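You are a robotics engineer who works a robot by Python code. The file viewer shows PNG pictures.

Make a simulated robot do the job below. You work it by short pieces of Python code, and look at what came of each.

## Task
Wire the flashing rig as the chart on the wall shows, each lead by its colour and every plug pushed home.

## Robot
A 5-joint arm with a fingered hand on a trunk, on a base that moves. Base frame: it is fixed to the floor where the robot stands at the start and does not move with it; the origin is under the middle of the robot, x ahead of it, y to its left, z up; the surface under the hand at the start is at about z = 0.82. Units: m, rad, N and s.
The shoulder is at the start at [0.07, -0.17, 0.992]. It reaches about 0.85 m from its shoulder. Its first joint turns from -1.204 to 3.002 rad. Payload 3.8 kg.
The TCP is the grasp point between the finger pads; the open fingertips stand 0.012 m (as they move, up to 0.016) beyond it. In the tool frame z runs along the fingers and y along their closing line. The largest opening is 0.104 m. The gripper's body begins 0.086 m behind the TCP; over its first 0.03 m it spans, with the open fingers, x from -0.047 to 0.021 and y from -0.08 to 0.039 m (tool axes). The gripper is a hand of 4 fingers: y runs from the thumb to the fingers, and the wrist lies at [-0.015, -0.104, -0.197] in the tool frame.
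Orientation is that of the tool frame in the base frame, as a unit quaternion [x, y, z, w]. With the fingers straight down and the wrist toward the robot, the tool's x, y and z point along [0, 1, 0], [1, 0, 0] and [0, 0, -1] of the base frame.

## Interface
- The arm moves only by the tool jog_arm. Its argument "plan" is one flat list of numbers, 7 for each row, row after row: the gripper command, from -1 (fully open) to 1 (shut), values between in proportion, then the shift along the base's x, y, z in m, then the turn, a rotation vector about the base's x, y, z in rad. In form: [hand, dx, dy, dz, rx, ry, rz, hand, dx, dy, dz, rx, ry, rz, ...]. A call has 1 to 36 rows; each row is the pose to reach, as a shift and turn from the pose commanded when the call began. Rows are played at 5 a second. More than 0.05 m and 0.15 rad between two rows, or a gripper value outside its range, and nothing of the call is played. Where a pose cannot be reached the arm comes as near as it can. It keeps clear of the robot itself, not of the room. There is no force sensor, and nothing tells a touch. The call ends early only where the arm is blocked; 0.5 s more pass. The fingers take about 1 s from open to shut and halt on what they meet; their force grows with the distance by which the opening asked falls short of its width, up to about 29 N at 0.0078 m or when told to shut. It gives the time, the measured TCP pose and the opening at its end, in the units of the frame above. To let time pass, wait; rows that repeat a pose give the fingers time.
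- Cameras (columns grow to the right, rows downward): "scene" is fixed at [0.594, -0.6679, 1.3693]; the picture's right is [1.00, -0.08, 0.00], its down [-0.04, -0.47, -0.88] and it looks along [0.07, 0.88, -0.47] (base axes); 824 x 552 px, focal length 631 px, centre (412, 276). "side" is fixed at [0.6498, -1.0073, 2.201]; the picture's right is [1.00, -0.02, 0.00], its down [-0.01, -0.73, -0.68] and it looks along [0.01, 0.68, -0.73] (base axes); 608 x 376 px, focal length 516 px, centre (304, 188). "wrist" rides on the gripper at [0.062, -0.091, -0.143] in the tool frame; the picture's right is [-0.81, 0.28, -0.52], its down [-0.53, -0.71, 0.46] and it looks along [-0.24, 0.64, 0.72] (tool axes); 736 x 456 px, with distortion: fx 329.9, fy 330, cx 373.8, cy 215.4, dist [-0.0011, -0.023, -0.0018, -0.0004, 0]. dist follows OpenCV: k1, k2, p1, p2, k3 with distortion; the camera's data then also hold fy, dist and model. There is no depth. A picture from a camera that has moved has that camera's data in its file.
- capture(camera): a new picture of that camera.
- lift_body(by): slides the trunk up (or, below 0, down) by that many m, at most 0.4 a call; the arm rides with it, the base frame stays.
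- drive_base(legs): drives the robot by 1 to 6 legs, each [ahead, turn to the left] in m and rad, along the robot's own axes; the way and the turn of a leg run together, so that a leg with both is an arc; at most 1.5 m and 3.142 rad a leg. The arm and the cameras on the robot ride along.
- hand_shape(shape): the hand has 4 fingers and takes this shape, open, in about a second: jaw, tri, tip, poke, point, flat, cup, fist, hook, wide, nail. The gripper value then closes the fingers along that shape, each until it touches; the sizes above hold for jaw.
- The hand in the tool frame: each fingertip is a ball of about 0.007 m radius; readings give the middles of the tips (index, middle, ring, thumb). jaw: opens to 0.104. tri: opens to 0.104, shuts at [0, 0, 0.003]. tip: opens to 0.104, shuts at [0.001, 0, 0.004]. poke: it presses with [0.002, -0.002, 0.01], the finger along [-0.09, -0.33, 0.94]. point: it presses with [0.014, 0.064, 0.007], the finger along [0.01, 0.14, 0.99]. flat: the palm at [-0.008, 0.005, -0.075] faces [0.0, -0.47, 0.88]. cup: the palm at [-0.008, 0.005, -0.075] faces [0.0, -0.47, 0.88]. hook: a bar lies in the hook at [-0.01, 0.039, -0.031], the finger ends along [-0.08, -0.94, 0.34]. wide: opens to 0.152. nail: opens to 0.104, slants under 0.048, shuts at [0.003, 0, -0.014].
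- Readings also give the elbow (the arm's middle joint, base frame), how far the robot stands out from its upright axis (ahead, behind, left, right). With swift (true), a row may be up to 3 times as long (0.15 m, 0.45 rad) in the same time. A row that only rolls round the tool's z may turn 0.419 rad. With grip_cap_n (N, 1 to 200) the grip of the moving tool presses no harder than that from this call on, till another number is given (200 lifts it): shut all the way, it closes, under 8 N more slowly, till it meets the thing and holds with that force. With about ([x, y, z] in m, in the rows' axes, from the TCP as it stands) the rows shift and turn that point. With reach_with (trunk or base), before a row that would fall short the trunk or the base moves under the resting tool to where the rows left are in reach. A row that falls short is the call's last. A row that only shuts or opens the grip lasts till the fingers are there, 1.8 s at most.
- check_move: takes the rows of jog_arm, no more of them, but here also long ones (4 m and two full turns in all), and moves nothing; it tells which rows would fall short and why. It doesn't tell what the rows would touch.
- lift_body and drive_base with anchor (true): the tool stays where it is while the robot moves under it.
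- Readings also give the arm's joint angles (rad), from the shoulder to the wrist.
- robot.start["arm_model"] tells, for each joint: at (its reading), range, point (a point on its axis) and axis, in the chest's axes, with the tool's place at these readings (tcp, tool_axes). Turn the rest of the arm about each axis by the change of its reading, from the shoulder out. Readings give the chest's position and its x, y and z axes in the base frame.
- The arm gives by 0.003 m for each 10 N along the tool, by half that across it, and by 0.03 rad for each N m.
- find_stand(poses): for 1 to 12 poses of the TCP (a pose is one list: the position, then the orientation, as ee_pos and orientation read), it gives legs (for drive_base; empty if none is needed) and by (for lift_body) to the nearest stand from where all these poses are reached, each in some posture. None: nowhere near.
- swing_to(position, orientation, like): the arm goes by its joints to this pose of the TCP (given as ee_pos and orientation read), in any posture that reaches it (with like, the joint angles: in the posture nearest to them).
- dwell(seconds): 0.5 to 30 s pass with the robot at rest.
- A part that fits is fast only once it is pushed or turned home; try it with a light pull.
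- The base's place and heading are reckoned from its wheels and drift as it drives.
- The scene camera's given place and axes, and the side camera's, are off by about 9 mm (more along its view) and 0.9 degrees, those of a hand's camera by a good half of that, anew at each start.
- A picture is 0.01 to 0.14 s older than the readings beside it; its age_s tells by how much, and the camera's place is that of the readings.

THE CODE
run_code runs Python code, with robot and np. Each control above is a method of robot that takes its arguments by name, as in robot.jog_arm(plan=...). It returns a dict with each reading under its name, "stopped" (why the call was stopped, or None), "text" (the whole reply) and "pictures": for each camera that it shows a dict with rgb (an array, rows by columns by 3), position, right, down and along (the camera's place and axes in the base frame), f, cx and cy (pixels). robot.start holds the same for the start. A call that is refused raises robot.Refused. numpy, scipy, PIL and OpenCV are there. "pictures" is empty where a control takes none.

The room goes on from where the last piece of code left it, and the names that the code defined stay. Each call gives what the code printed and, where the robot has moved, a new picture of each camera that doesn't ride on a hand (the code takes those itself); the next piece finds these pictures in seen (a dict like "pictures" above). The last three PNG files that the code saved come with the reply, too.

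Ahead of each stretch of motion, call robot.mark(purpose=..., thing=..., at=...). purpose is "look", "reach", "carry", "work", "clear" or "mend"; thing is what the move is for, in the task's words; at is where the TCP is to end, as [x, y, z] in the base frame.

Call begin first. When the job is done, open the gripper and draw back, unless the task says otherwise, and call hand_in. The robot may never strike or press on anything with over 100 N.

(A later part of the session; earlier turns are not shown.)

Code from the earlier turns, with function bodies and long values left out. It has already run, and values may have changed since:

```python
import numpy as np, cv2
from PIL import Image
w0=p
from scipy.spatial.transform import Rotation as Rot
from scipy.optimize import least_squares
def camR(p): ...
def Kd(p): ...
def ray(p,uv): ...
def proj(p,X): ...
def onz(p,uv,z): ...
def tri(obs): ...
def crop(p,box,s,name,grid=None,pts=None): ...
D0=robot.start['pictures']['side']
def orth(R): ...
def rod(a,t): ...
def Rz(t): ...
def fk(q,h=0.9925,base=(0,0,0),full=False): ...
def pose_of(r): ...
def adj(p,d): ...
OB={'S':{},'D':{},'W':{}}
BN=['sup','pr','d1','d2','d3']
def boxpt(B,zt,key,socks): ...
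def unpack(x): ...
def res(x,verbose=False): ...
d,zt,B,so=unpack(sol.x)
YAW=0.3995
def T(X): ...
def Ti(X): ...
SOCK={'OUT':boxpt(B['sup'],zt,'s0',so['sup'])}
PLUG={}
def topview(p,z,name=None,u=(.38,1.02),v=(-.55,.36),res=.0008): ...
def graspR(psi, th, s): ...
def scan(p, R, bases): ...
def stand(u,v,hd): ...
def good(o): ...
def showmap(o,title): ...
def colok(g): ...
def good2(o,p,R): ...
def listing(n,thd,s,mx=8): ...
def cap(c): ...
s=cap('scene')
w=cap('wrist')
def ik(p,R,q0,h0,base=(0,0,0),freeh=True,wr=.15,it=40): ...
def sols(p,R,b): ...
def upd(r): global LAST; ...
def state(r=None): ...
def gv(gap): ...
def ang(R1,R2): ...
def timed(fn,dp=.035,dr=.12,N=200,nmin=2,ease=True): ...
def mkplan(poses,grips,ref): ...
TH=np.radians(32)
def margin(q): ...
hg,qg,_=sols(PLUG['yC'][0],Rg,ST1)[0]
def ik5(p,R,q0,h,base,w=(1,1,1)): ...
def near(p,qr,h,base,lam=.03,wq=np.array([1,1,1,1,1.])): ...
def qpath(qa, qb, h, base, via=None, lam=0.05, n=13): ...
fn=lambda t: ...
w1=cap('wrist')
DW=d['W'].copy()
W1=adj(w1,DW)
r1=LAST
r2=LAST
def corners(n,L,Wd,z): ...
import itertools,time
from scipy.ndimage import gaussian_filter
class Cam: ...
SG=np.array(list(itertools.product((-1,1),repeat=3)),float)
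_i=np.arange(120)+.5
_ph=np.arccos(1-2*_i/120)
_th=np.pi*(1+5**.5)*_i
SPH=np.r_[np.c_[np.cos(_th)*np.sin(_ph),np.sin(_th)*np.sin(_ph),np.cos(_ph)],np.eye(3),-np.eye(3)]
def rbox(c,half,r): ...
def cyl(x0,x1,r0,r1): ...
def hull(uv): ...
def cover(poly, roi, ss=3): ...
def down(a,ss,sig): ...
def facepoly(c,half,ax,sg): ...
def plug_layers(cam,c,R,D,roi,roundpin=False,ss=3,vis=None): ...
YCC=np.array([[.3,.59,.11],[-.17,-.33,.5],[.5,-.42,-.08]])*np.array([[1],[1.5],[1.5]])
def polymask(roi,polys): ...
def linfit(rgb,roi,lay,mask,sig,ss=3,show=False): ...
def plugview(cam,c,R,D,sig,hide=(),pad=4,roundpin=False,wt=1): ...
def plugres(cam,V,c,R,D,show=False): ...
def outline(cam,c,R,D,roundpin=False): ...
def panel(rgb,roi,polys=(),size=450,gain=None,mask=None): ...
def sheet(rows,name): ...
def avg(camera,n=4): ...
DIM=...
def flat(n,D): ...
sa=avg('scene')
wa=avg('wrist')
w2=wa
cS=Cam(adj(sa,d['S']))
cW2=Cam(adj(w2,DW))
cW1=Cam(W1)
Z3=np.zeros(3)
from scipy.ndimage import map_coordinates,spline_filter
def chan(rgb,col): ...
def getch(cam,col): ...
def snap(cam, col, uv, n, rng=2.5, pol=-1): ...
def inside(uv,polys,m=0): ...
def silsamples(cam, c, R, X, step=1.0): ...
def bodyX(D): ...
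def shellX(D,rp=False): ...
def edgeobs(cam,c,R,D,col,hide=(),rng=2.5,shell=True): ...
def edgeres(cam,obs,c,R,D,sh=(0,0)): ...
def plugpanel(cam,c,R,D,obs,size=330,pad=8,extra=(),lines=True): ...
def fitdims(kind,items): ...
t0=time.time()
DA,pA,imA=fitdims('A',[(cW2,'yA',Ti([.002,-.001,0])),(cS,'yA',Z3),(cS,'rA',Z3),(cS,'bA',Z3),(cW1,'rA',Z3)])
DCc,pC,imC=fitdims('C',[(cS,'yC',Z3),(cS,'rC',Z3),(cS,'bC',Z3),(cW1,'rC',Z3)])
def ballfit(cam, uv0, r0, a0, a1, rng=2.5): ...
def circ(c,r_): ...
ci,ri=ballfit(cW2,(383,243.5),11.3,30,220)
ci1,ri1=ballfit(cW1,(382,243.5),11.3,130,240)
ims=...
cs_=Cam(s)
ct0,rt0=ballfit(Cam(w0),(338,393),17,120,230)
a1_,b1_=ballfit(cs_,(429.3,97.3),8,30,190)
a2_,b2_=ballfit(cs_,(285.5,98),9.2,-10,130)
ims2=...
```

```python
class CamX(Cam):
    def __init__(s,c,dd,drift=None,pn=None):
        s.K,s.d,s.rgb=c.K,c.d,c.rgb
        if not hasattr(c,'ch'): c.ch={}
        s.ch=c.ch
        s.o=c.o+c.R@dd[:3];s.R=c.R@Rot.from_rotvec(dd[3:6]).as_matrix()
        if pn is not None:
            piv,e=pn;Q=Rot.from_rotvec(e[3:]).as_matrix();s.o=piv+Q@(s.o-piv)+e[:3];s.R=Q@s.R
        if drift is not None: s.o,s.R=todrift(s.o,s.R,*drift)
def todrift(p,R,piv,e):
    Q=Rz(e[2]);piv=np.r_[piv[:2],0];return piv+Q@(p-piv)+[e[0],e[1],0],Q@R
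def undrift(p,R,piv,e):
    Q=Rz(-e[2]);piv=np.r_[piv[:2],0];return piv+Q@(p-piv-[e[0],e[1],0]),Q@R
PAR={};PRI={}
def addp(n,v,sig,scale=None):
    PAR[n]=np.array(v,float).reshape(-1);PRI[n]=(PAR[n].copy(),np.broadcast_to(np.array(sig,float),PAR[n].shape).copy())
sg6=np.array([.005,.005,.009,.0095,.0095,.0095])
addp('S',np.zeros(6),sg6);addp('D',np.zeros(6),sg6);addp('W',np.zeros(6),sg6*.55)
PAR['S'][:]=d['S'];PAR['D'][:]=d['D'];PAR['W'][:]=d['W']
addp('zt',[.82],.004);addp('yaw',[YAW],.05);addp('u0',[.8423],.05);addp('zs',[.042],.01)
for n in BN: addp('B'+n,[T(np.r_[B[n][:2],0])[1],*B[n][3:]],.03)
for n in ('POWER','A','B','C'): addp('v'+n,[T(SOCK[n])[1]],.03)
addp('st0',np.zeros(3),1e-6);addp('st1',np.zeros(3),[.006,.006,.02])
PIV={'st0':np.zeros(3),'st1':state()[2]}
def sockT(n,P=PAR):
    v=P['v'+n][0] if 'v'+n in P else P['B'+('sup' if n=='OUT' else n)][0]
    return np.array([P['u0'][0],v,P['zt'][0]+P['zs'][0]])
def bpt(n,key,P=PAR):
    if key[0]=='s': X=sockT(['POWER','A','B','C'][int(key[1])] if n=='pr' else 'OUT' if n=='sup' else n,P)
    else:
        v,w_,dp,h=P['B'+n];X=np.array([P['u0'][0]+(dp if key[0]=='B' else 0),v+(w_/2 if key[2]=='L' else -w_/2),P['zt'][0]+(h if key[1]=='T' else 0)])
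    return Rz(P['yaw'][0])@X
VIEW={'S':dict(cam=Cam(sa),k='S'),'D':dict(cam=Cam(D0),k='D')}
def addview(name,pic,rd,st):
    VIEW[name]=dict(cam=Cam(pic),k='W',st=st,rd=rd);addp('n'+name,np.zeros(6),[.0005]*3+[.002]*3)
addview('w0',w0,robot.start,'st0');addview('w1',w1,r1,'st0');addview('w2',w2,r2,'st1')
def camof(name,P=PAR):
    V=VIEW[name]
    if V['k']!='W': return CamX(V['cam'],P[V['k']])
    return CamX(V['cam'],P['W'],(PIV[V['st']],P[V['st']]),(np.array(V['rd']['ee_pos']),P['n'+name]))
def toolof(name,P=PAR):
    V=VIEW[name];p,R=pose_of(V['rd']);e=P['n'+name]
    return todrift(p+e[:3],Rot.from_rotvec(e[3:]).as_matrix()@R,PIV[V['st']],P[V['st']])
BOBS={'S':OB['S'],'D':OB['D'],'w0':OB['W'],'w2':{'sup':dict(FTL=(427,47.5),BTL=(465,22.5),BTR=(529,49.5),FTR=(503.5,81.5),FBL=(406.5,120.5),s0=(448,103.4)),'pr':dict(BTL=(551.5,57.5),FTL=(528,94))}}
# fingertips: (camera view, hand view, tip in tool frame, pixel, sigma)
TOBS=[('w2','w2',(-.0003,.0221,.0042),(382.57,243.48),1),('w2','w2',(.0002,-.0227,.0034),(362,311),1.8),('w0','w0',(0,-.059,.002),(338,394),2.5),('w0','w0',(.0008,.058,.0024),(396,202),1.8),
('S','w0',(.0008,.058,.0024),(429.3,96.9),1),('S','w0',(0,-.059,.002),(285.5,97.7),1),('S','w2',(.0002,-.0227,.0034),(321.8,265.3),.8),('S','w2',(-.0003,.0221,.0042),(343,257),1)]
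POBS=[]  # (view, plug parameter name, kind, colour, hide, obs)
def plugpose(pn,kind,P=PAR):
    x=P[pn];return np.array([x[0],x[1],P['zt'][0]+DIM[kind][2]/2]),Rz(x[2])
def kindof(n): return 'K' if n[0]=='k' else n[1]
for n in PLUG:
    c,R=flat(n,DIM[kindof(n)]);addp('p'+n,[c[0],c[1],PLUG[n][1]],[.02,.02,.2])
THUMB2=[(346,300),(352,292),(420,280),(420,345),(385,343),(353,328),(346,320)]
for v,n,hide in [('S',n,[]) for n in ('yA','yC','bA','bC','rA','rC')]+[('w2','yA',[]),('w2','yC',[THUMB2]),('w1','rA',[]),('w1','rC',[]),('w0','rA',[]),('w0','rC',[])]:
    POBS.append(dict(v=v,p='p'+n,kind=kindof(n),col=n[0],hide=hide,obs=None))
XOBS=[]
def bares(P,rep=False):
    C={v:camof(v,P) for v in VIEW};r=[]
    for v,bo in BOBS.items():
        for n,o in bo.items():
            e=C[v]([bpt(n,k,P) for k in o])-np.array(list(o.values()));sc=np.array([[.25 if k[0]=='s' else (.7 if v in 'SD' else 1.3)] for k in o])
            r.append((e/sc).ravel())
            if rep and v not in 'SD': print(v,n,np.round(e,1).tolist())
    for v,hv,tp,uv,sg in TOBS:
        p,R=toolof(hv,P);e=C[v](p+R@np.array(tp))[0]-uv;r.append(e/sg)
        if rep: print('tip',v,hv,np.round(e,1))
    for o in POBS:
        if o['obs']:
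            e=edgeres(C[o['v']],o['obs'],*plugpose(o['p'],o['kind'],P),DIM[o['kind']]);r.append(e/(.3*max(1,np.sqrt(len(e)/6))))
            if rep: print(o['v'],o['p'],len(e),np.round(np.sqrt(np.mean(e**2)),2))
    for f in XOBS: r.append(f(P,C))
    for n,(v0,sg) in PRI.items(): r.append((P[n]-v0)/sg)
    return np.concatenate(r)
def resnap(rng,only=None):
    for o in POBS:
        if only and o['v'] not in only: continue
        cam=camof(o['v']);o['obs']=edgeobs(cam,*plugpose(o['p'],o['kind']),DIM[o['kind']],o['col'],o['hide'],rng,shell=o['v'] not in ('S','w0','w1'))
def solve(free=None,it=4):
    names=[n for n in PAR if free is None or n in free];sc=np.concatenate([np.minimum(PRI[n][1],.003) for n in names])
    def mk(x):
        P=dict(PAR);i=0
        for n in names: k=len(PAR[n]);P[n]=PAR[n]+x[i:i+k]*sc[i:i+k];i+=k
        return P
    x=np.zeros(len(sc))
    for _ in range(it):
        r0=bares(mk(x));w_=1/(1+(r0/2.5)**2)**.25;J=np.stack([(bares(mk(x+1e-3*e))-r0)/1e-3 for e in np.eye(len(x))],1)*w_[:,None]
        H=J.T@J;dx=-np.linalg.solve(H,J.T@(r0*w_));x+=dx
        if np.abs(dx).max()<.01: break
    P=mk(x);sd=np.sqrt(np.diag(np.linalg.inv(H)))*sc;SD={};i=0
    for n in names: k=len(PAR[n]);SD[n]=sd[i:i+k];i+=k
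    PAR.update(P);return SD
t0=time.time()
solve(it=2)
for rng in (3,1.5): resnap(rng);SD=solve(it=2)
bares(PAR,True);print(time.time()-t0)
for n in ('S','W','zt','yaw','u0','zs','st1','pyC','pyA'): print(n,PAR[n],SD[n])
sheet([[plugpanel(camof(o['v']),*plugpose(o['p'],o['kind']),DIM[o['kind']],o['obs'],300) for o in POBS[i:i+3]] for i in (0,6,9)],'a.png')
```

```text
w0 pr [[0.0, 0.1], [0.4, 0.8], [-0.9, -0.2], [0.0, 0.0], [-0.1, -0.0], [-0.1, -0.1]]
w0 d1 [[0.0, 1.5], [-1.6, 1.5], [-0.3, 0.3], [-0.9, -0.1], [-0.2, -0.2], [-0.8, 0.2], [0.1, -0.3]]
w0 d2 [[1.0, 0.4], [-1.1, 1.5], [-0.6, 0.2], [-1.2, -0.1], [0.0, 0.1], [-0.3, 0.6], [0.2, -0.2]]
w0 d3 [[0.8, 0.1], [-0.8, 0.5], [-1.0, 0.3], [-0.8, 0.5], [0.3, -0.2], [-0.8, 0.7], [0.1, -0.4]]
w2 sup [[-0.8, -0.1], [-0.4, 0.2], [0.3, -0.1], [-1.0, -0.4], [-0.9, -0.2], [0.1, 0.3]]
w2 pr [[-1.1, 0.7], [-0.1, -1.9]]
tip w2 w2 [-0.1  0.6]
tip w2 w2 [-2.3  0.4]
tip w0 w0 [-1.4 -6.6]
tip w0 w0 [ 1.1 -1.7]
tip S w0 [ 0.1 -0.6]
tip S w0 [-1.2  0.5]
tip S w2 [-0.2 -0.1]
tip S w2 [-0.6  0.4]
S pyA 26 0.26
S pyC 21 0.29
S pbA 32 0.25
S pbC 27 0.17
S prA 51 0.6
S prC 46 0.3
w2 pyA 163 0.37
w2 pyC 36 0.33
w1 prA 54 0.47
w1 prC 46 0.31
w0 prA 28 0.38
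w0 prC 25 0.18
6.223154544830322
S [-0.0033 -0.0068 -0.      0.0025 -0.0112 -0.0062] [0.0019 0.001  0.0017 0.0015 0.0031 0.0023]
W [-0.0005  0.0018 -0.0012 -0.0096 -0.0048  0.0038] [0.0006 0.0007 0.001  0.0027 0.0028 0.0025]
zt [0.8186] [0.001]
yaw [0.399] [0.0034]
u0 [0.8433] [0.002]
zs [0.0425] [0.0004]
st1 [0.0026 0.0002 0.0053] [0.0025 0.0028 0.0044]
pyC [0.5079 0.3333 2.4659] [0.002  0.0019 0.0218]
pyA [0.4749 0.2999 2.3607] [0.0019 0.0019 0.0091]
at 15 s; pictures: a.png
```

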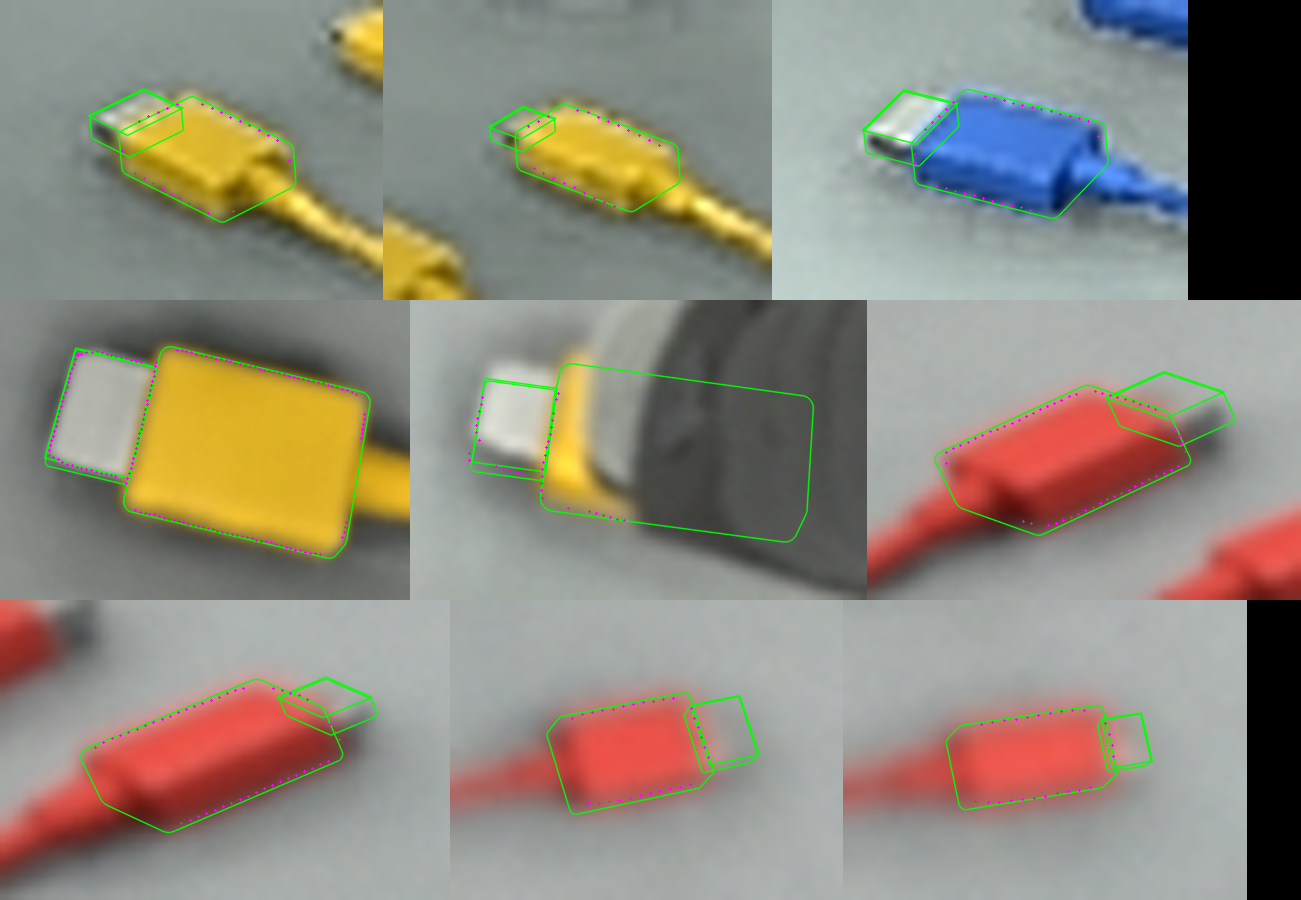

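```python
PAR['pyC']=np.array([.5079,.3333,np.radians(137)])+np.r_[Ti([.0014,.0005,0])[:2],0]
resnap(1.5,['w2','S']);SD=solve(it=3);resnap(1.5,['w2','S']);SD=solve(it=2);print(PAR['pyC'],np.degrees(PAR['pyC'][2]),PAR['zt'],PAR['st1'])
CUR='st1'
PINCH=np.array([0,-.0003,.0038])
def rd(p,R): return undrift(p,R,PIV[CUR],PAR[CUR])
def tr(p,R): return todrift(p,R,PIV[CUR],PAR[CUR])
def grasp_pose(n,th,back=.014,dz=0.,s=1):
    c,Rp=plugpose('p'+n,kindof(n));R=graspR(np.arctan2(Rp[1,0],Rp[0,0]),th,s)
    X=c-Rp[:,0]*back;X[2]=PAR['zt'][0]+.0074+dz
    return rd(X-R@PINCH,R)
def play(fn,g0,g1,dp=.035,dr=.12,nmin=2,check=True,hold=0,**kw):
    # fn(t) gives model poses; rows are taken relative to fn(0)
    ts=timed(fn,dp,dr,nmin=nmin);ps=[fn(t) for t in ts]+[fn(1)]*hold;gs=[g0+(g1-g0)*t for t in ts]+[g1]*hold
    plan=mkplan(ps,gs,kw.pop('ref',None) or fn(0));assert len(ps)<=36,len(ps)
    if check:
        c=robot.check_move(plan=plan)['text']
        if not c.startswith('every'): print(c);raise RuntimeError('short')
    r=upd(robot.jog_arm(plan=plan,**kw));p,R=pose_of(r)
    print(len(ps),'rows; stopped',r['stopped'],'err mm (bench axes)',T(p-fn(1)[0])*1e3,'deg',np.round(np.degrees(ang(R,fn(1)[1])),2),'gap',r['finger_gap'],'h',r['chest position'][2]);return r
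q,h,b=state()
pg,Rg=grasp_pose('yC',TH)
print(sols(pg,Rg,b))
print(ik5(pg,Rg,qg,h,b,(1,.15,1)))
qn,e,eo=ik5(pg+[0,0,.012],Rg,qg,h,b,(1,.15,1));print(qn,e,eo)
sheet([[plugpanel(camof(o['v']),*plugpose(o['p'],o['kind']),DIM[o['kind']],o['obs'],400) for o in (POBS[1],POBS[7])]],'a.png')
```

```text
[0.5086 0.3342 2.3712] 135.85966156040146 [0.8187] [0.0026 0.     0.0057]
[(np.float64(1.256954986009957), array([-0.7352,  1.1119,  2.0901, -0.5395,  1.9328]), np.float64(0.4167401424599674))]
(array([-0.7464,  1.1579,  2.1232, -0.5886,  1.9626]), np.float64(8.379837616529059e-08), array([ 0.0395, -1.5917,  0.0226]))
[-0.7672  1.2426  2.1755 -0.6662  2.0216] 2.0769478568153795e-07 [ 0.065  -4.1643  0.0595]
at 15 s; pictures: a.png
```

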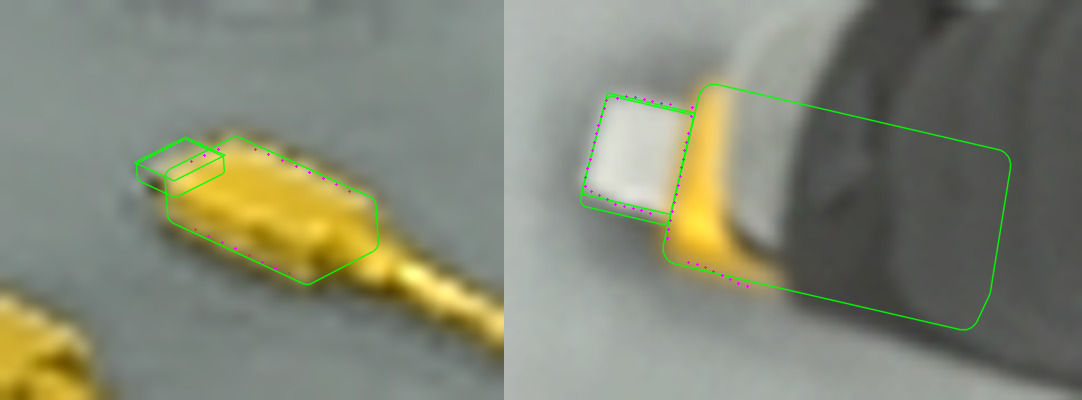

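```python
def goto(qb,g0,g1,dp=.02,dr=.08,via=None,lam=.01,**kw):
    q,h,b=state();sp=qpath(q,qb,h,b,via=via,lam=lam);return play(lambda t: fk(sp(t),h,b),g0,g1,dp,dr,**kw)
qn,e,eo=ik5(pg+[0,0,.005],Rg,qg,h,b,(1,.15,1))
G=gv(.03)
r=goto(qn,G,G,dp=.015);print(r['text'])
w3=avg('wrist');s3=avg('scene');r3=r
addview('w3',w3,r3,'st1')
c3=camof('w3');cS3=CamX(Cam(s3),PAR['S']);p,R=toolof('w3');tips=p+np.array(r['fingertips'])@R.T
c,Rp=plugpose('pyC','C')
sheet([[panel(w3['rgb'],np.array([300,215,420,345]),outline(c3,c,Rp,DIM['C'])+[circ(c3(tips[0])[0],11.3),circ(c3(tips[3])[0],14.5)],700),
panel(s3['rgb'],np.array([300,255,370,315]),outline(cS3,c,Rp,DIM['C'])+[circ(cS3(tips[0])[0],3.9),circ(cS3(tips[3])[0],4.5)],700)]],'a.png')
```

```text
6 rows; stopped None err mm (bench axes) [0.5507 0.3541 1.284 ] deg 0.07 gap 0.0285 h 1.2503
t: 16.3
ee_pos: [0.5199, 0.3216, 0.8356]
orientation: [0.366, 0.895, 0.095, -0.235]
finger_gap: 0.0285
shape: tip
fingertips: [[-0.0003, 0.0221, 0.0042], [-0.009, -0.0033, -0.0467], [-0.0255, -0.0067, -0.0555], [0.0002, -0.0227, 0.0034]]
joint angles: [-0.754, 1.196, 0.0, 2.149, 0.0, -0.625, 1.99]
elbow: [0.611, -0.0622, 1.1377]
joints allow a turn about the tool's z of: [0.0, 0.0]
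trunk travel left (down, up): [-0.703, 0.237]
robot x, y, heading: [0.1328, -0.001, 1.435]
stands out: [0.409, 0.272, 0.309, 0.563]
chest position: [0.1326, -0.0001, 1.2503]
chest axes: [[0.1385, 0.9904, -0.0005], [-0.9904, 0.1385, 0.0004], [0.0005, 0.0004, 1.0]]
at 16 s; pictures: scene, side, a.png
```

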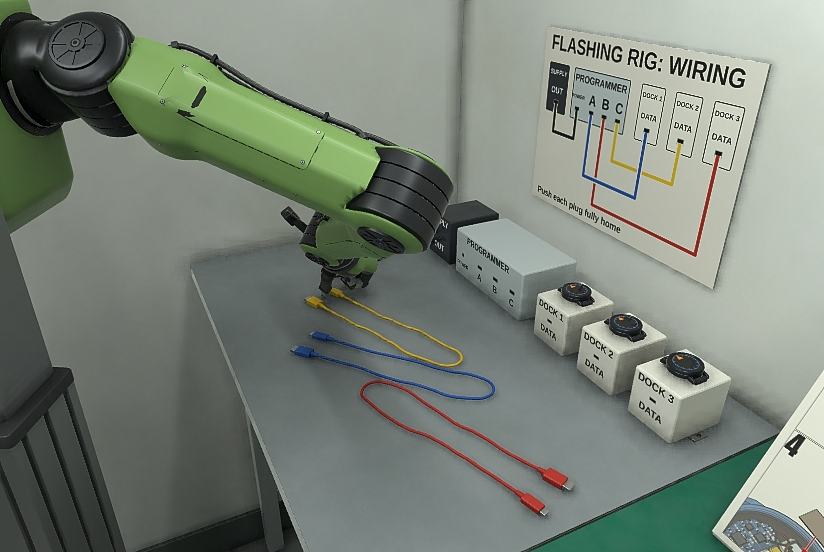

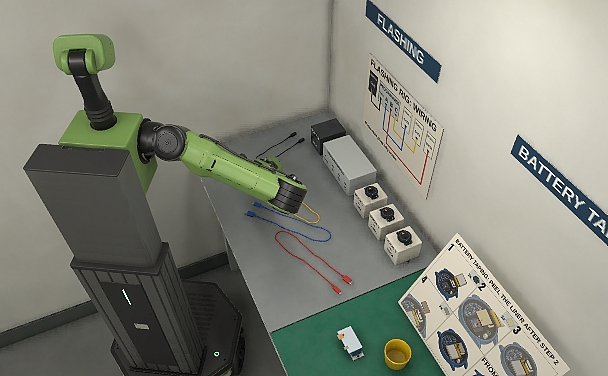

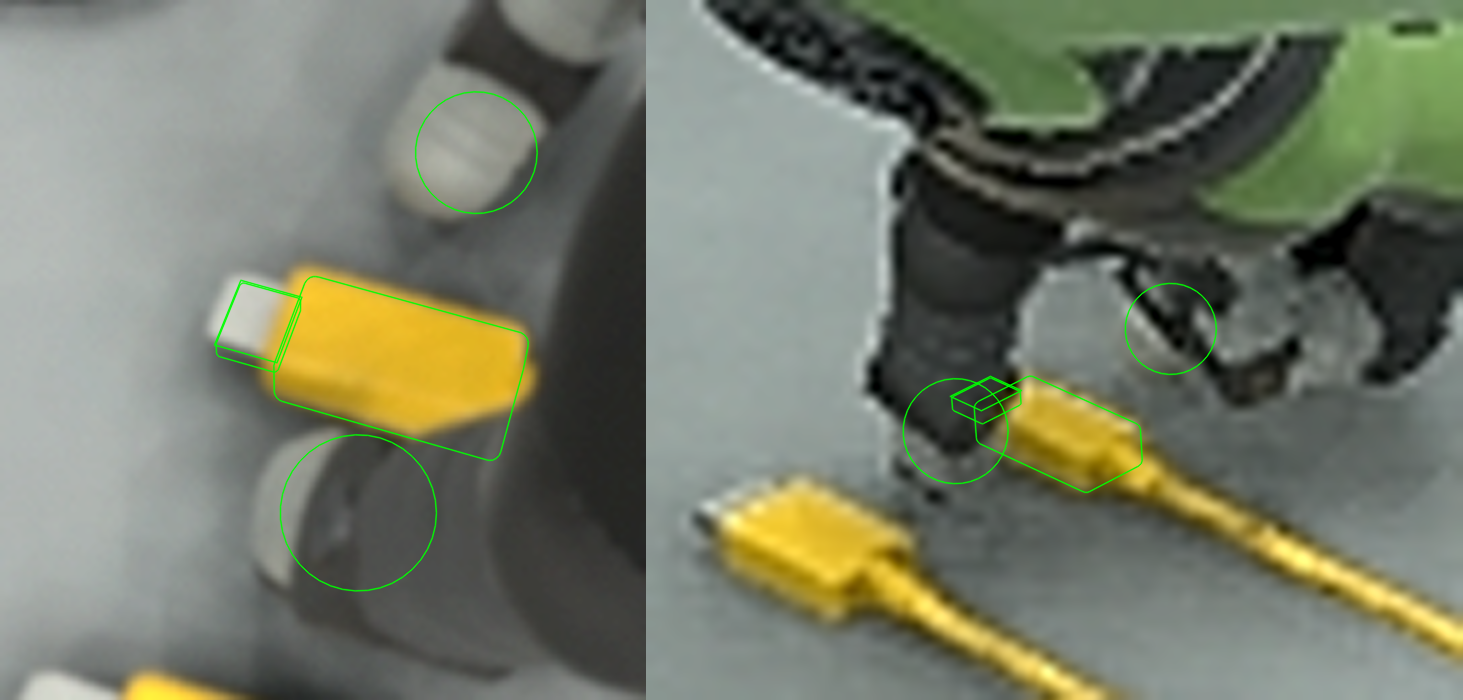

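```python
def nrm(x): x=x.astype(float).mean(2);return np.clip(x/np.percentile(x,97),0,1)**.6*255
a,b_=nrm(w2['rgb']),nrm(w3['rgb'])
im=np.stack([a,b_,b_],-1).astype(np.uint8)
crop(im,(320,90,736,456),3.5,'a.png',20)
Image.fromarray(w3['rgb']).resize((1472,912),Image.BICUBIC).save('b.png')
print({k:v for k,v in w3.items() if k!='rgb'})
def mount(pic,rdg):
    p,R=pose_of(rdg);return R.T@(pic['position']-p),R.T@camR(pic)
for pic,rdg in ((w0,robot.start),(w1,r1),(w2,r2),(w3,r3)): print(*mount(pic,rdg))
```

```text
{'position': array([0.4665, 0.2461, 0.9914]), 'right': array([ 0.8784, -0.4749,  0.0534]), 'down': array([-0.327 , -0.6788, -0.6575]), 'along': array([ 0.3485,  0.56  , -0.7515]), 'f': 329.9, 'cx': 373.8, 'cy': 215.4, 'fy': 330.0, 'dist': array([-0.0011, -0.023 , -0.0018, -0.0004,  0.    ]), 'model': 'radial', 'age_s': 0.092}
[ 0.0611 -0.0896 -0.1438] [[-0.8101 -0.5337 -0.2425]
 [ 0.2752 -0.7115  0.6466]
 [-0.5176  0.4571  0.7233]]
[ 0.0649 -0.0909 -0.1434] [[-0.8092 -0.5338 -0.2454]
 [ 0.2755 -0.7137  0.644 ]
 [-0.5189  0.4536  0.7246]]
[ 0.0614 -0.0899 -0.1446] [[-0.8101 -0.5329 -0.2445]
 [ 0.2744 -0.7131  0.6451]
 [-0.5181  0.4555  0.7239]]
[ 0.0635 -0.0916 -0.1428] [[-0.8097 -0.5341 -0.2431]
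 [ 0.2761 -0.7123  0.6453]
 [-0.5178  0.4555  0.7242]]
at 16 s; pictures: a.png, b.png
```

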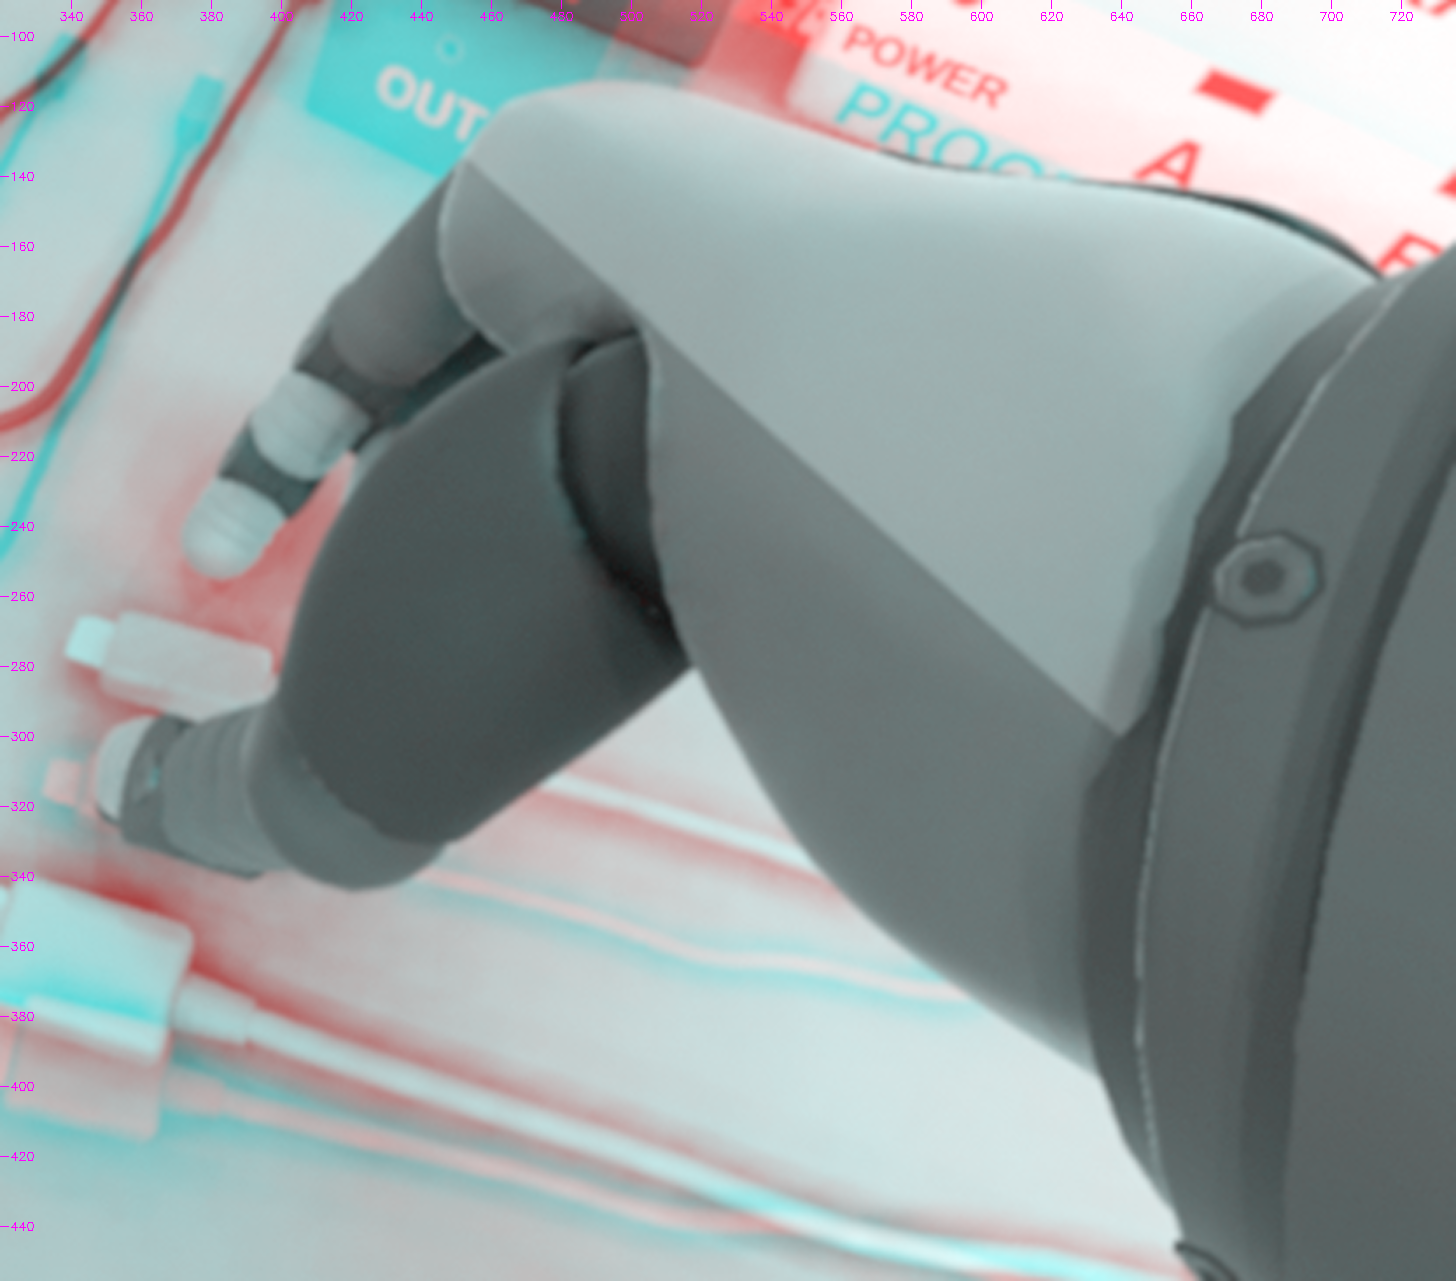

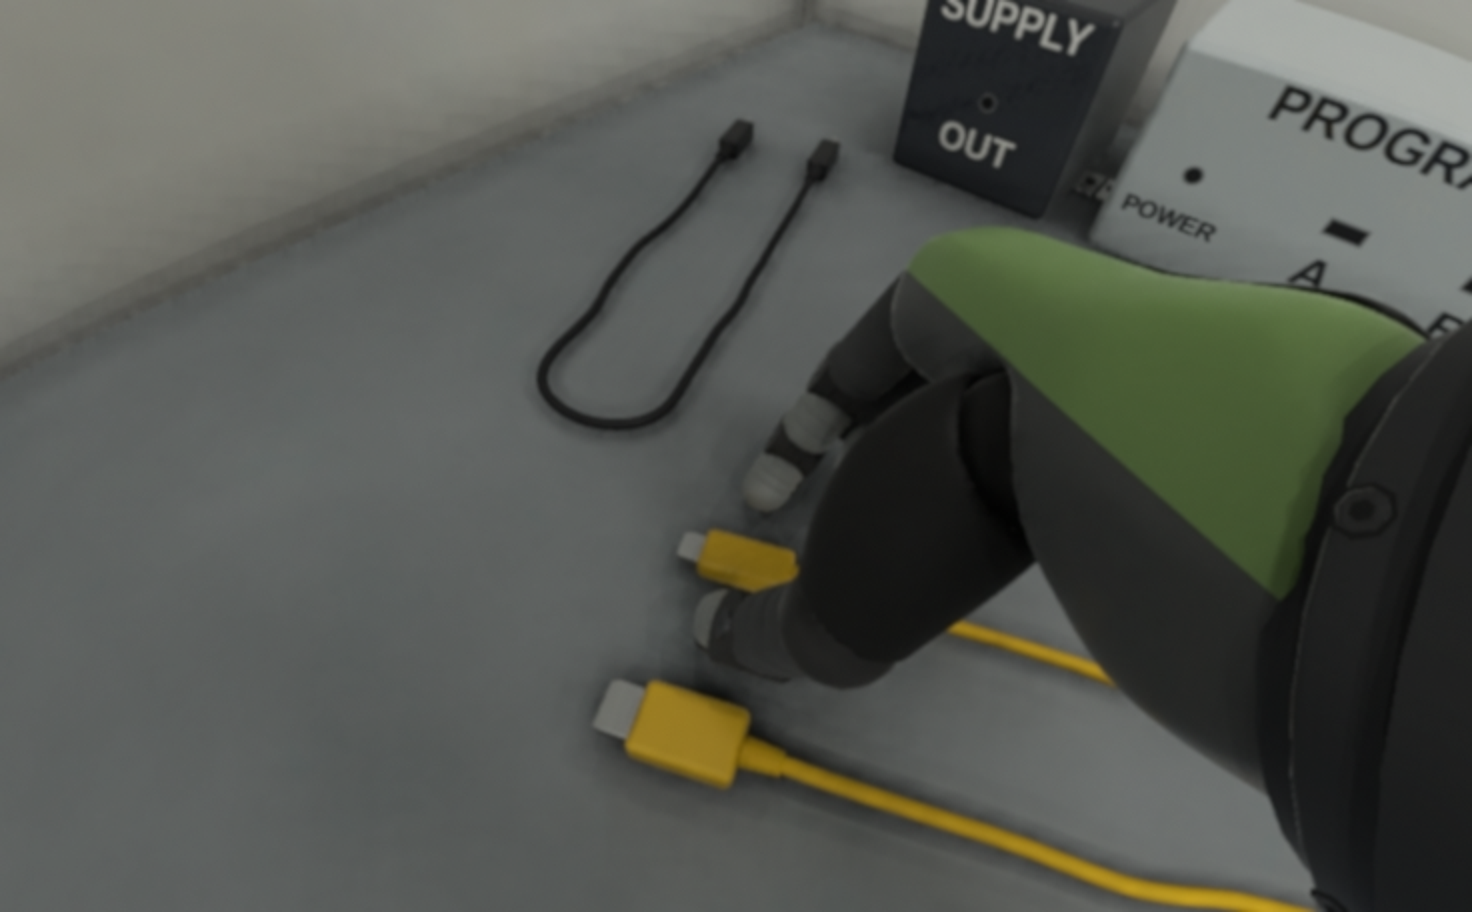

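```python
MS=[mount(pic,rdg) for pic,rdg in ((w0,robot.start),(w1,r1),(w2,r2),(w3,r3))]
MP=np.array([.0622,-.0908,-.1433]);MR=orth(np.mean([m[1] for m in MS],0))
def fused(pic,rdg):
    p1,R1=pose_of(rdg);R2=camR(pic)@MR.T;q,h,b=state(rdg);p3,R3=fk(q,h,b)
    R=orth(R1+R2+R3);p2=pic['position']-R@MP
    return (p1*1.3+p2+p3*.7)/3,R,(p1,p2,p3)
for pic,rdg in ((w0,robot.start),(w1,r1),(w2,r2),(w3,r3)):
    p,R,al=fused(pic,rdg);print([np.round((a-p)*1e3,1) for a in al])
def addview(name,pic,rdg,st):
    p,R,_=fused(pic,rdg);c=Cam(pic);c.o=p+R@MP;c.R=R@MR
    VIEW[name]=dict(cam=c,k='W',st=st,rd=rdg,p=p,R=R);addp('n'+name,np.zeros(6),[.0006]*3+[.0015]*3)
def camof(name,P=PAR):
    V=VIEW[name]
    if V['k']!='W': return CamX(V['cam'],P[V['k']])
    return CamX(V['cam'],P['W'],(PIV[V['st']],P[V['st']]),(V['p'],P['n'+name]))
def toolof(name,P=PAR):
    V=VIEW[name];e=P['n'+name]
    return todrift(V['p']+e[:3],Rot.from_rotvec(e[3:]).as_matrix()@V['R'],PIV[V['st']],P[V['st']])
for nm,pic,rdg,st in (('w0',w0,robot.start,'st0'),('w1',w1,r1,'st0'),('w2',w2,r2,'st1'),('w3',w3,r3,'st1')): addview(nm,pic,rdg,st)
def blob(cam,uv,rad,dark=True):
    # centre of a dark spot
    uv=np.array(uv,float)
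    for _ in range(4):
        x0,y0=np.round(uv).astype(int)-int(rad+3);n=2*int(rad+3)+1;I=cam.rgb[max(y0,0):y0+n,max(x0,0):x0+n].astype(float).mean(2);yy,xx=np.mgrid[max(y0,0):max(y0,0)+I.shape[0],max(x0,0):max(x0,0)+I.shape[1]]
        rr=np.hypot(xx-uv[0],yy-uv[1]);bg=np.percentile(I[rr<rad+2],75);lo=I[rr<rad].min()
        w_=np.clip(((bg-I)/(bg-lo)-.25)/.5,0,1)*(rr<rad);uv=np.array([(w_*xx).sum(),(w_*yy).sum()])/w_.sum()
    return uv
c3=camof('w3')
BOBS['w3']={'sup':dict(s0=tuple(blob(c3,(493.5,51),3.6)),FBL=(446.5,80),FBR=(520,108)),'pr':dict(s0=tuple(blob(c3,(596,87.5),7)),s1=tuple(blob(c3,(673,116),13)),FTL=(593,22.5),FBL=(543.5,120))}
print(BOBS['w3'])
THUMB3=[(346,300),(352,293),(376,294.5),(399,289),(401,270),(450,260),(450,345),(385,343),(353,328),(346,320)]
POBS+=[dict(v='w3',p='pyC',kind='C',col='y',hide=[THUMB3],obs=None),dict(v='w3',p='pyA',kind='A',col='y',hide=[],obs=None)]
TOBS=[t for t in TOBS if not(t[0]=='w0' and t[2][1]<0)]+[('S','w3',(.0002,-.0227,.0034),(323,293.2),1.)]
solve(it=2)
for rng in (3,1.5,1.5): resnap(rng);SD=solve(it=2)
bares(PAR,True)
for n in ('S','W','zt','yaw','u0','zs','st1','pyC','pyA','nw2','nw3'): print(n,PAR[n],SD[n])
sheet([[plugpanel(camof(o['v']),*plugpose(o['p'],o['kind']),DIM[o['kind']],o['obs'],450) for o in POBS[-2:]]],'a.png')
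p,R=toolof('w3');c,Rp=plugpose('pyC','C');print('pinch in plug frame',Rp.T@(p+R@PINCH-c),'over bench',(p+R@PINCH)[2]-PAR['zt'],'closing line',Rp.T@R[:,1])
```

```text
[array([-0.3,  0.4, -0.3]), array([ 1. , -0.7,  0.3]), array([-0.9,  0.2,  0.2])]
[array([-0.5, -0.7, -0.3]), array([0.9, 1.1, 0.7]), array([-0.5, -0.2, -0.5])]
[array([-0.7,  0.4, -0.2]), array([ 0.7, -0.1,  0.7]), array([ 0.3, -0.7, -0.6])]
[array([ 0.6, -0.4, -0.2]), array([-0.8,  0.1,  0.1]), array([0.1, 0.6, 0.4])]
{'sup': {'s0': (np.float64(493.18780669144985), np.float64(51.01591078066915)), 'FBL': (446.5, 80), 'FBR': (520, 108)}, 'pr': {'s0': (np.float64(596.1440047961631), np.float64(87.34352517985612)), 's1': (np.float64(672.4714435365598), np.float64(115.88380473496753)), 'FTL': (593, 22.5), 'FBL': (543.5, 120)}}
w0 pr [[-0.2, 0.3], [0.2, 0.8], [-1.0, -0.2], [0.0, 0.0], [-0.1, -0.0], [-0.1, -0.1]]
w0 d1 [[-0.0, 1.6], [-1.6, 1.6], [-0.3, 0.4], [-0.8, -0.1], [-0.2, -0.2], [-0.7, 0.2], [0.2, -0.3]]
w0 d2 [[1.0, 0.6], [-1.1, 1.6], [-0.6, 0.2], [-1.1, -0.1], [0.1, 0.1], [-0.2, 0.7], [0.3, -0.2]]
w0 d3 [[0.9, 0.3], [-0.7, 0.7], [-0.9, 0.3], [-0.7, 0.6], [0.4, -0.0], [-0.7, 0.8], [0.2, -0.4]]
w2 sup [[-1.0, 0.0], [-0.2, 0.3], [0.4, -0.1], [-1.3, -0.3], [-0.9, -0.2], [0.0, 0.1]]
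w2 pr [[-0.9, 1.0], [-0.1, -1.4]]
w3 sup [[0.2, 0.2], [-1.3, -0.3], [-1.3, 1.5]]
w3 pr [[-0.1, 0.0], [-0.0, 0.0], [-0.2, -1.2], [1.0, -0.0]]
tip w2 w2 [-0.5  0.3]
tip w2 w2 [-2.6  0.1]
tip w0 w0 [ 0.2 -2.3]
tip S w0 [ 0.3 -1. ]
tip S w0 [-0.4  0.7]
tip S w2 [-0.3 -0.1]
tip S w2 [-0.7  0.3]
tip S w3 [ 1.7 -1.1]
S pyA 25 0.25
S pyC 20 0.23
S pbA 33 0.24
S pbC 27 0.16
S prA 50 0.55
S prC 47 0.33
w2 pyA 162 0.36
w2 pyC 48 0.27
w1 prA 54 0.43
w1 prC 47 0.29
w0 prA 28 0.36
w0 prC 24 0.15
w3 pyC 105 0.24
w3 pyA 202 0.51
S [-0.004  -0.0062 -0.003   0.0035 -0.0102 -0.0031] [0.0017 0.001  0.0017 0.0014 0.0028 0.0021]
W [ 0.0016  0.0006 -0.0018 -0.0129 -0.0058  0.0063] [0.0006 0.0006 0.001  0.0022 0.0025 0.0023]
zt [0.8192] [0.0009]
yaw [0.3948] [0.0031]
u0 [0.8434] [0.0018]
zs [0.0428] [0.0003]
st1 [0.0007 0.002  0.0034] [0.0024 0.0025 0.0039]
pyC [0.5088 0.3351 2.3654] [0.0018 0.0017 0.0102]
pyA [0.4748 0.3006 2.3628] [0.0018 0.0016 0.0068]
nw2 [ 0.0006  0.0003  0.0003 -0.0007  0.0006  0.0006] [0.0004 0.0004 0.0005 0.0014 0.0014 0.0012]
nw3 [-0.0006 -0.0003 -0.0012 -0.0012  0.0033 -0.0006] [0.0004 0.0004 0.0005 0.0014 0.0014 0.0012]
pinch in plug frame [-0.012   0.0009  0.0084] over bench [0.0122] closing line [ 0.0031 -1.     -0.0046]
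at 16 s; pictures: a.png
```

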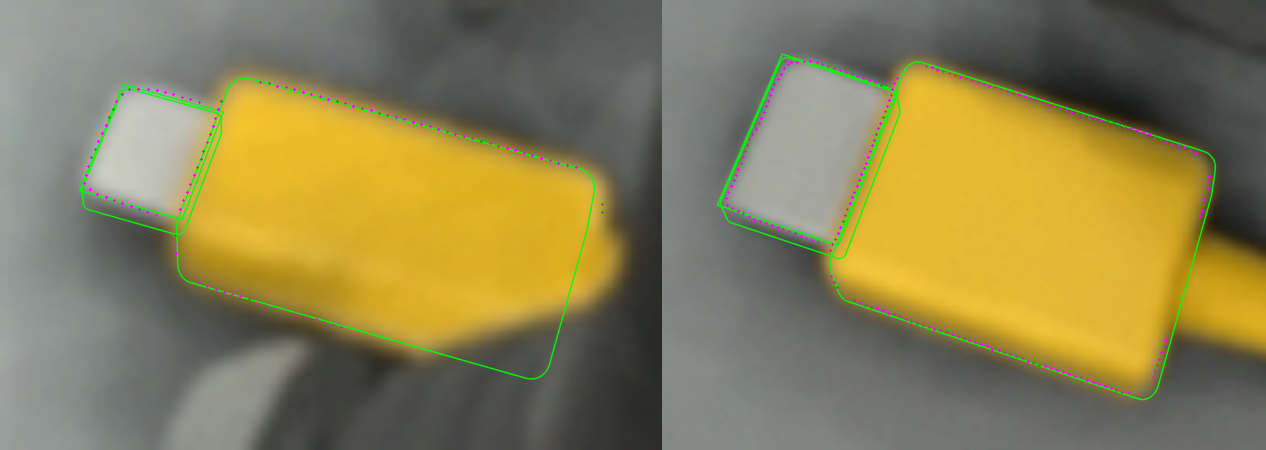

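```python
DIM['C'][0]=.026;DIM['A'][:4]=[.026,.0165,.0085,.0095]
def shift(dp_true,view,g0,g1,w=(1,.15,1),dR=None,**kw):
    # move by a small step given in true axes, along poses the five joints can reach
    q,h,b=state();p,R=fk(q,h,b);Q=Rz(-PAR[CUR][2]);dp_=Q@dp_true
    Rt=R if dR is None else Q@dR@Q.T@R
    qb,e,eo=ik5(p+dp_,Rt,q,h,b,w);print('turn left over',eo)
    return goto(qb,g0,g1,**kw)
tgt=c+Rp@np.array([-.0138,0,0]);tgt[2]=PAR['zt'][0]+.0070
r=shift(tgt-(p+R@PINCH),'w3',G,G,dp=.003)
r=upd(robot.jog_arm(plan=[1,0,0,0,0,0,0],grip_cap_n=18));print(r['text'])
w4=avg('wrist');s4=avg('scene');r4=r
sheet([[panel(w4['rgb'],np.array([310,225,420,335]),[],700),panel(s4['rgb'],np.array([305,260,370,315]),[],700)]],'a.png')
```

```text
turn left over [-0.0148  0.6202 -0.0085]
2 rows; stopped None err mm (bench axes) [-0.3952 -1.5951  0.4617] deg 0.29 gap 0.0295 h 1.2502
t: 17.8
ee_pos: [0.5214, 0.3222, 0.8335]
orientation: [0.363, 0.895, 0.099, -0.239]
finger_gap: 0.0148
shape: tip
fingertips: [[-0.0005, 0.0184, 0.0039], [-0.009, -0.0033, -0.0467], [-0.0255, -0.0067, -0.0555], [0.0002, -0.0169, 0.0028]]
joint angles: [-0.747, 1.178, 0.0, 2.128, 0.0, -0.597, 1.976]
elbow: [0.6105, -0.0643, 1.1355]
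joints allow a turn about the tool's z of: [0.0, 0.0]
trunk travel left (down, up): [-0.703, 0.237]
robot x, y, heading: [0.1328, -0.001, 1.435]
stands out: [0.405, 0.272, 0.309, 0.561]
chest position: [0.1315, -0.0015, 1.2502]
chest axes: [[0.1386, 0.9903, 0.0008], [-0.9903, 0.1386, 0.0], [-0.0001, -0.0008, 1.0]]
at 18 s; pictures: scene, side, a.png
```

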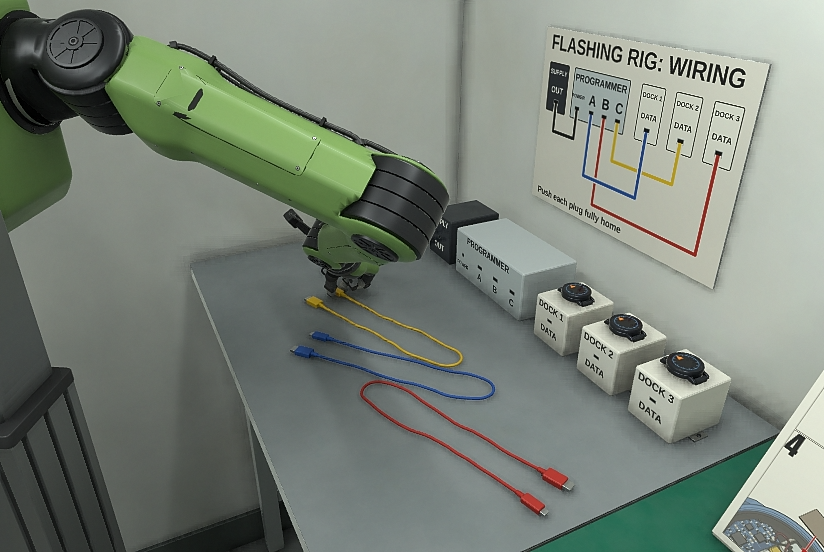

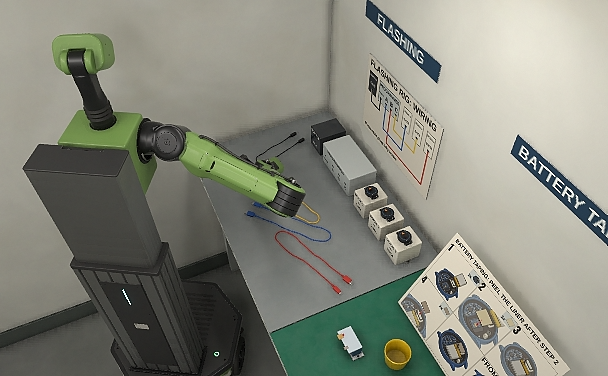

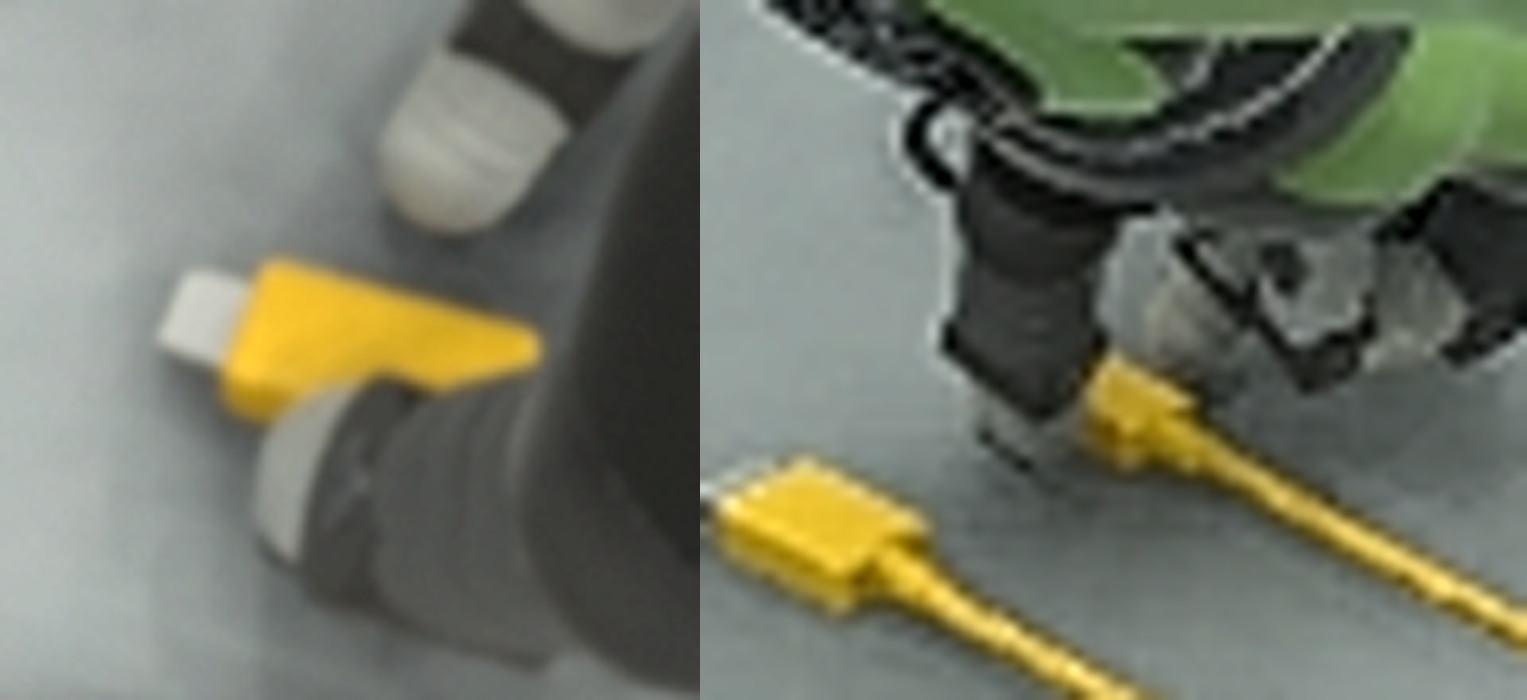

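```python
addview('w4',w4,r4,'st1')
c4=camof('w4')
BOBS['w4']={'sup':dict(s0=tuple(blob(c4,c4(bpt('sup','s0'))[0],3.6))),'pr':dict(s0=tuple(blob(c4,c4(bpt('pr','s0'))[0],7)),s1=tuple(blob(c4,c4(bpt('pr','s1'))[0],13)))}
THUMB4=[(348,300),(354,289),(368,283.5),(378,285.5),(394,281),(397,270),(450,260),(450,345),(385,343),(353,328),(346,320)]
POBS+=[dict(v='w4',p='pyC',kind='C',col='y',hide=[THUMB4],obs=None),dict(v='w4',p='pyA',kind='A',col='y',hide=[],obs=None)]
for rng in (3,1.5,1.5): resnap(rng);SD=solve(it=2)
for n in ('W','zt','nw2','nw3','nw4'): print(n,PAR[n],SD[n])
for v in ('w3','w4'):
    p,R=toolof(v);c,Rp=plugpose('pyC','C');print(v,'pinch in plug frame',Rp.T@(p+R@PINCH-c),'over bench',(p+R@PINCH)[2]-PAR['zt'],'closing line',Rp.T@R[:,1],fused(w4 if v=='w4' else w3,VIEW[v]['rd'])[2])
c4=camof('w4');p,R=toolof('w4');tips=p+np.array(r4['fingertips'])@R.T
ci,ri=ballfit(c4,(380.5,250.5),11.5,30,220);print(ci,ri,c4(tips[0]))
cS4=CamX(Cam(s4),PAR['S'])
sheet([[plugpanel(camof(o['v']),*plugpose(o['p'],o['kind']),DIM[o['kind']],o['obs'],400) for o in POBS[-2:]],[panel(w4['rgb'],np.array([310,225,420,335]),[circ(c4(tips[0])[0],11.5),circ(c4(tips[3])[0],14.8)],600),panel(s4['rgb'],np.array([305,260,370,315]),[circ(cS4(tips[0])[0],3.9),circ(cS4(tips[3])[0],4.5)],600)]],'a.png')
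```

```text
W [ 0.0018  0.0012 -0.001  -0.0106 -0.0073  0.0059] [0.0006 0.0006 0.001  0.002  0.0025 0.0022]
zt [0.8198] [0.0009]
nw2 [ 0.0003  0.0001  0.0005 -0.0004  0.0001  0.0011] [0.0004 0.0004 0.0004 0.0014 0.0013 0.0011]
nw3 [-0.0008 -0.0003 -0.0005 -0.0019  0.0023 -0.0002] [0.0004 0.0004 0.0004 0.0013 0.0012 0.001 ]
nw4 [ 0.0003  0.0002 -0.0008  0.0008  0.0011 -0.0009] [0.0004 0.0004 0.0004 0.0013 0.0012 0.001 ]
w3 pinch in plug frame [-0.0119  0.0009  0.0084] over bench [0.0122] closing line [-0.0004 -1.     -0.0044] (array([0.5199, 0.3216, 0.8356]), array([0.5184, 0.322 , 0.8359]), array([0.5194, 0.3225, 0.8362]))
w4 pinch in plug frame [-0.0131 -0.002   0.0061] over bench [0.0099] closing line [ 0.0007 -1.      0.0032] (array([0.5214, 0.3222, 0.8335]), array([0.5212, 0.3235, 0.8347]), array([0.5205, 0.3222, 0.8329]))
[381.2286 249.1127] 11.738514564550888 [[381.0619 248.3909]]
at 18 s; pictures: a.png
```

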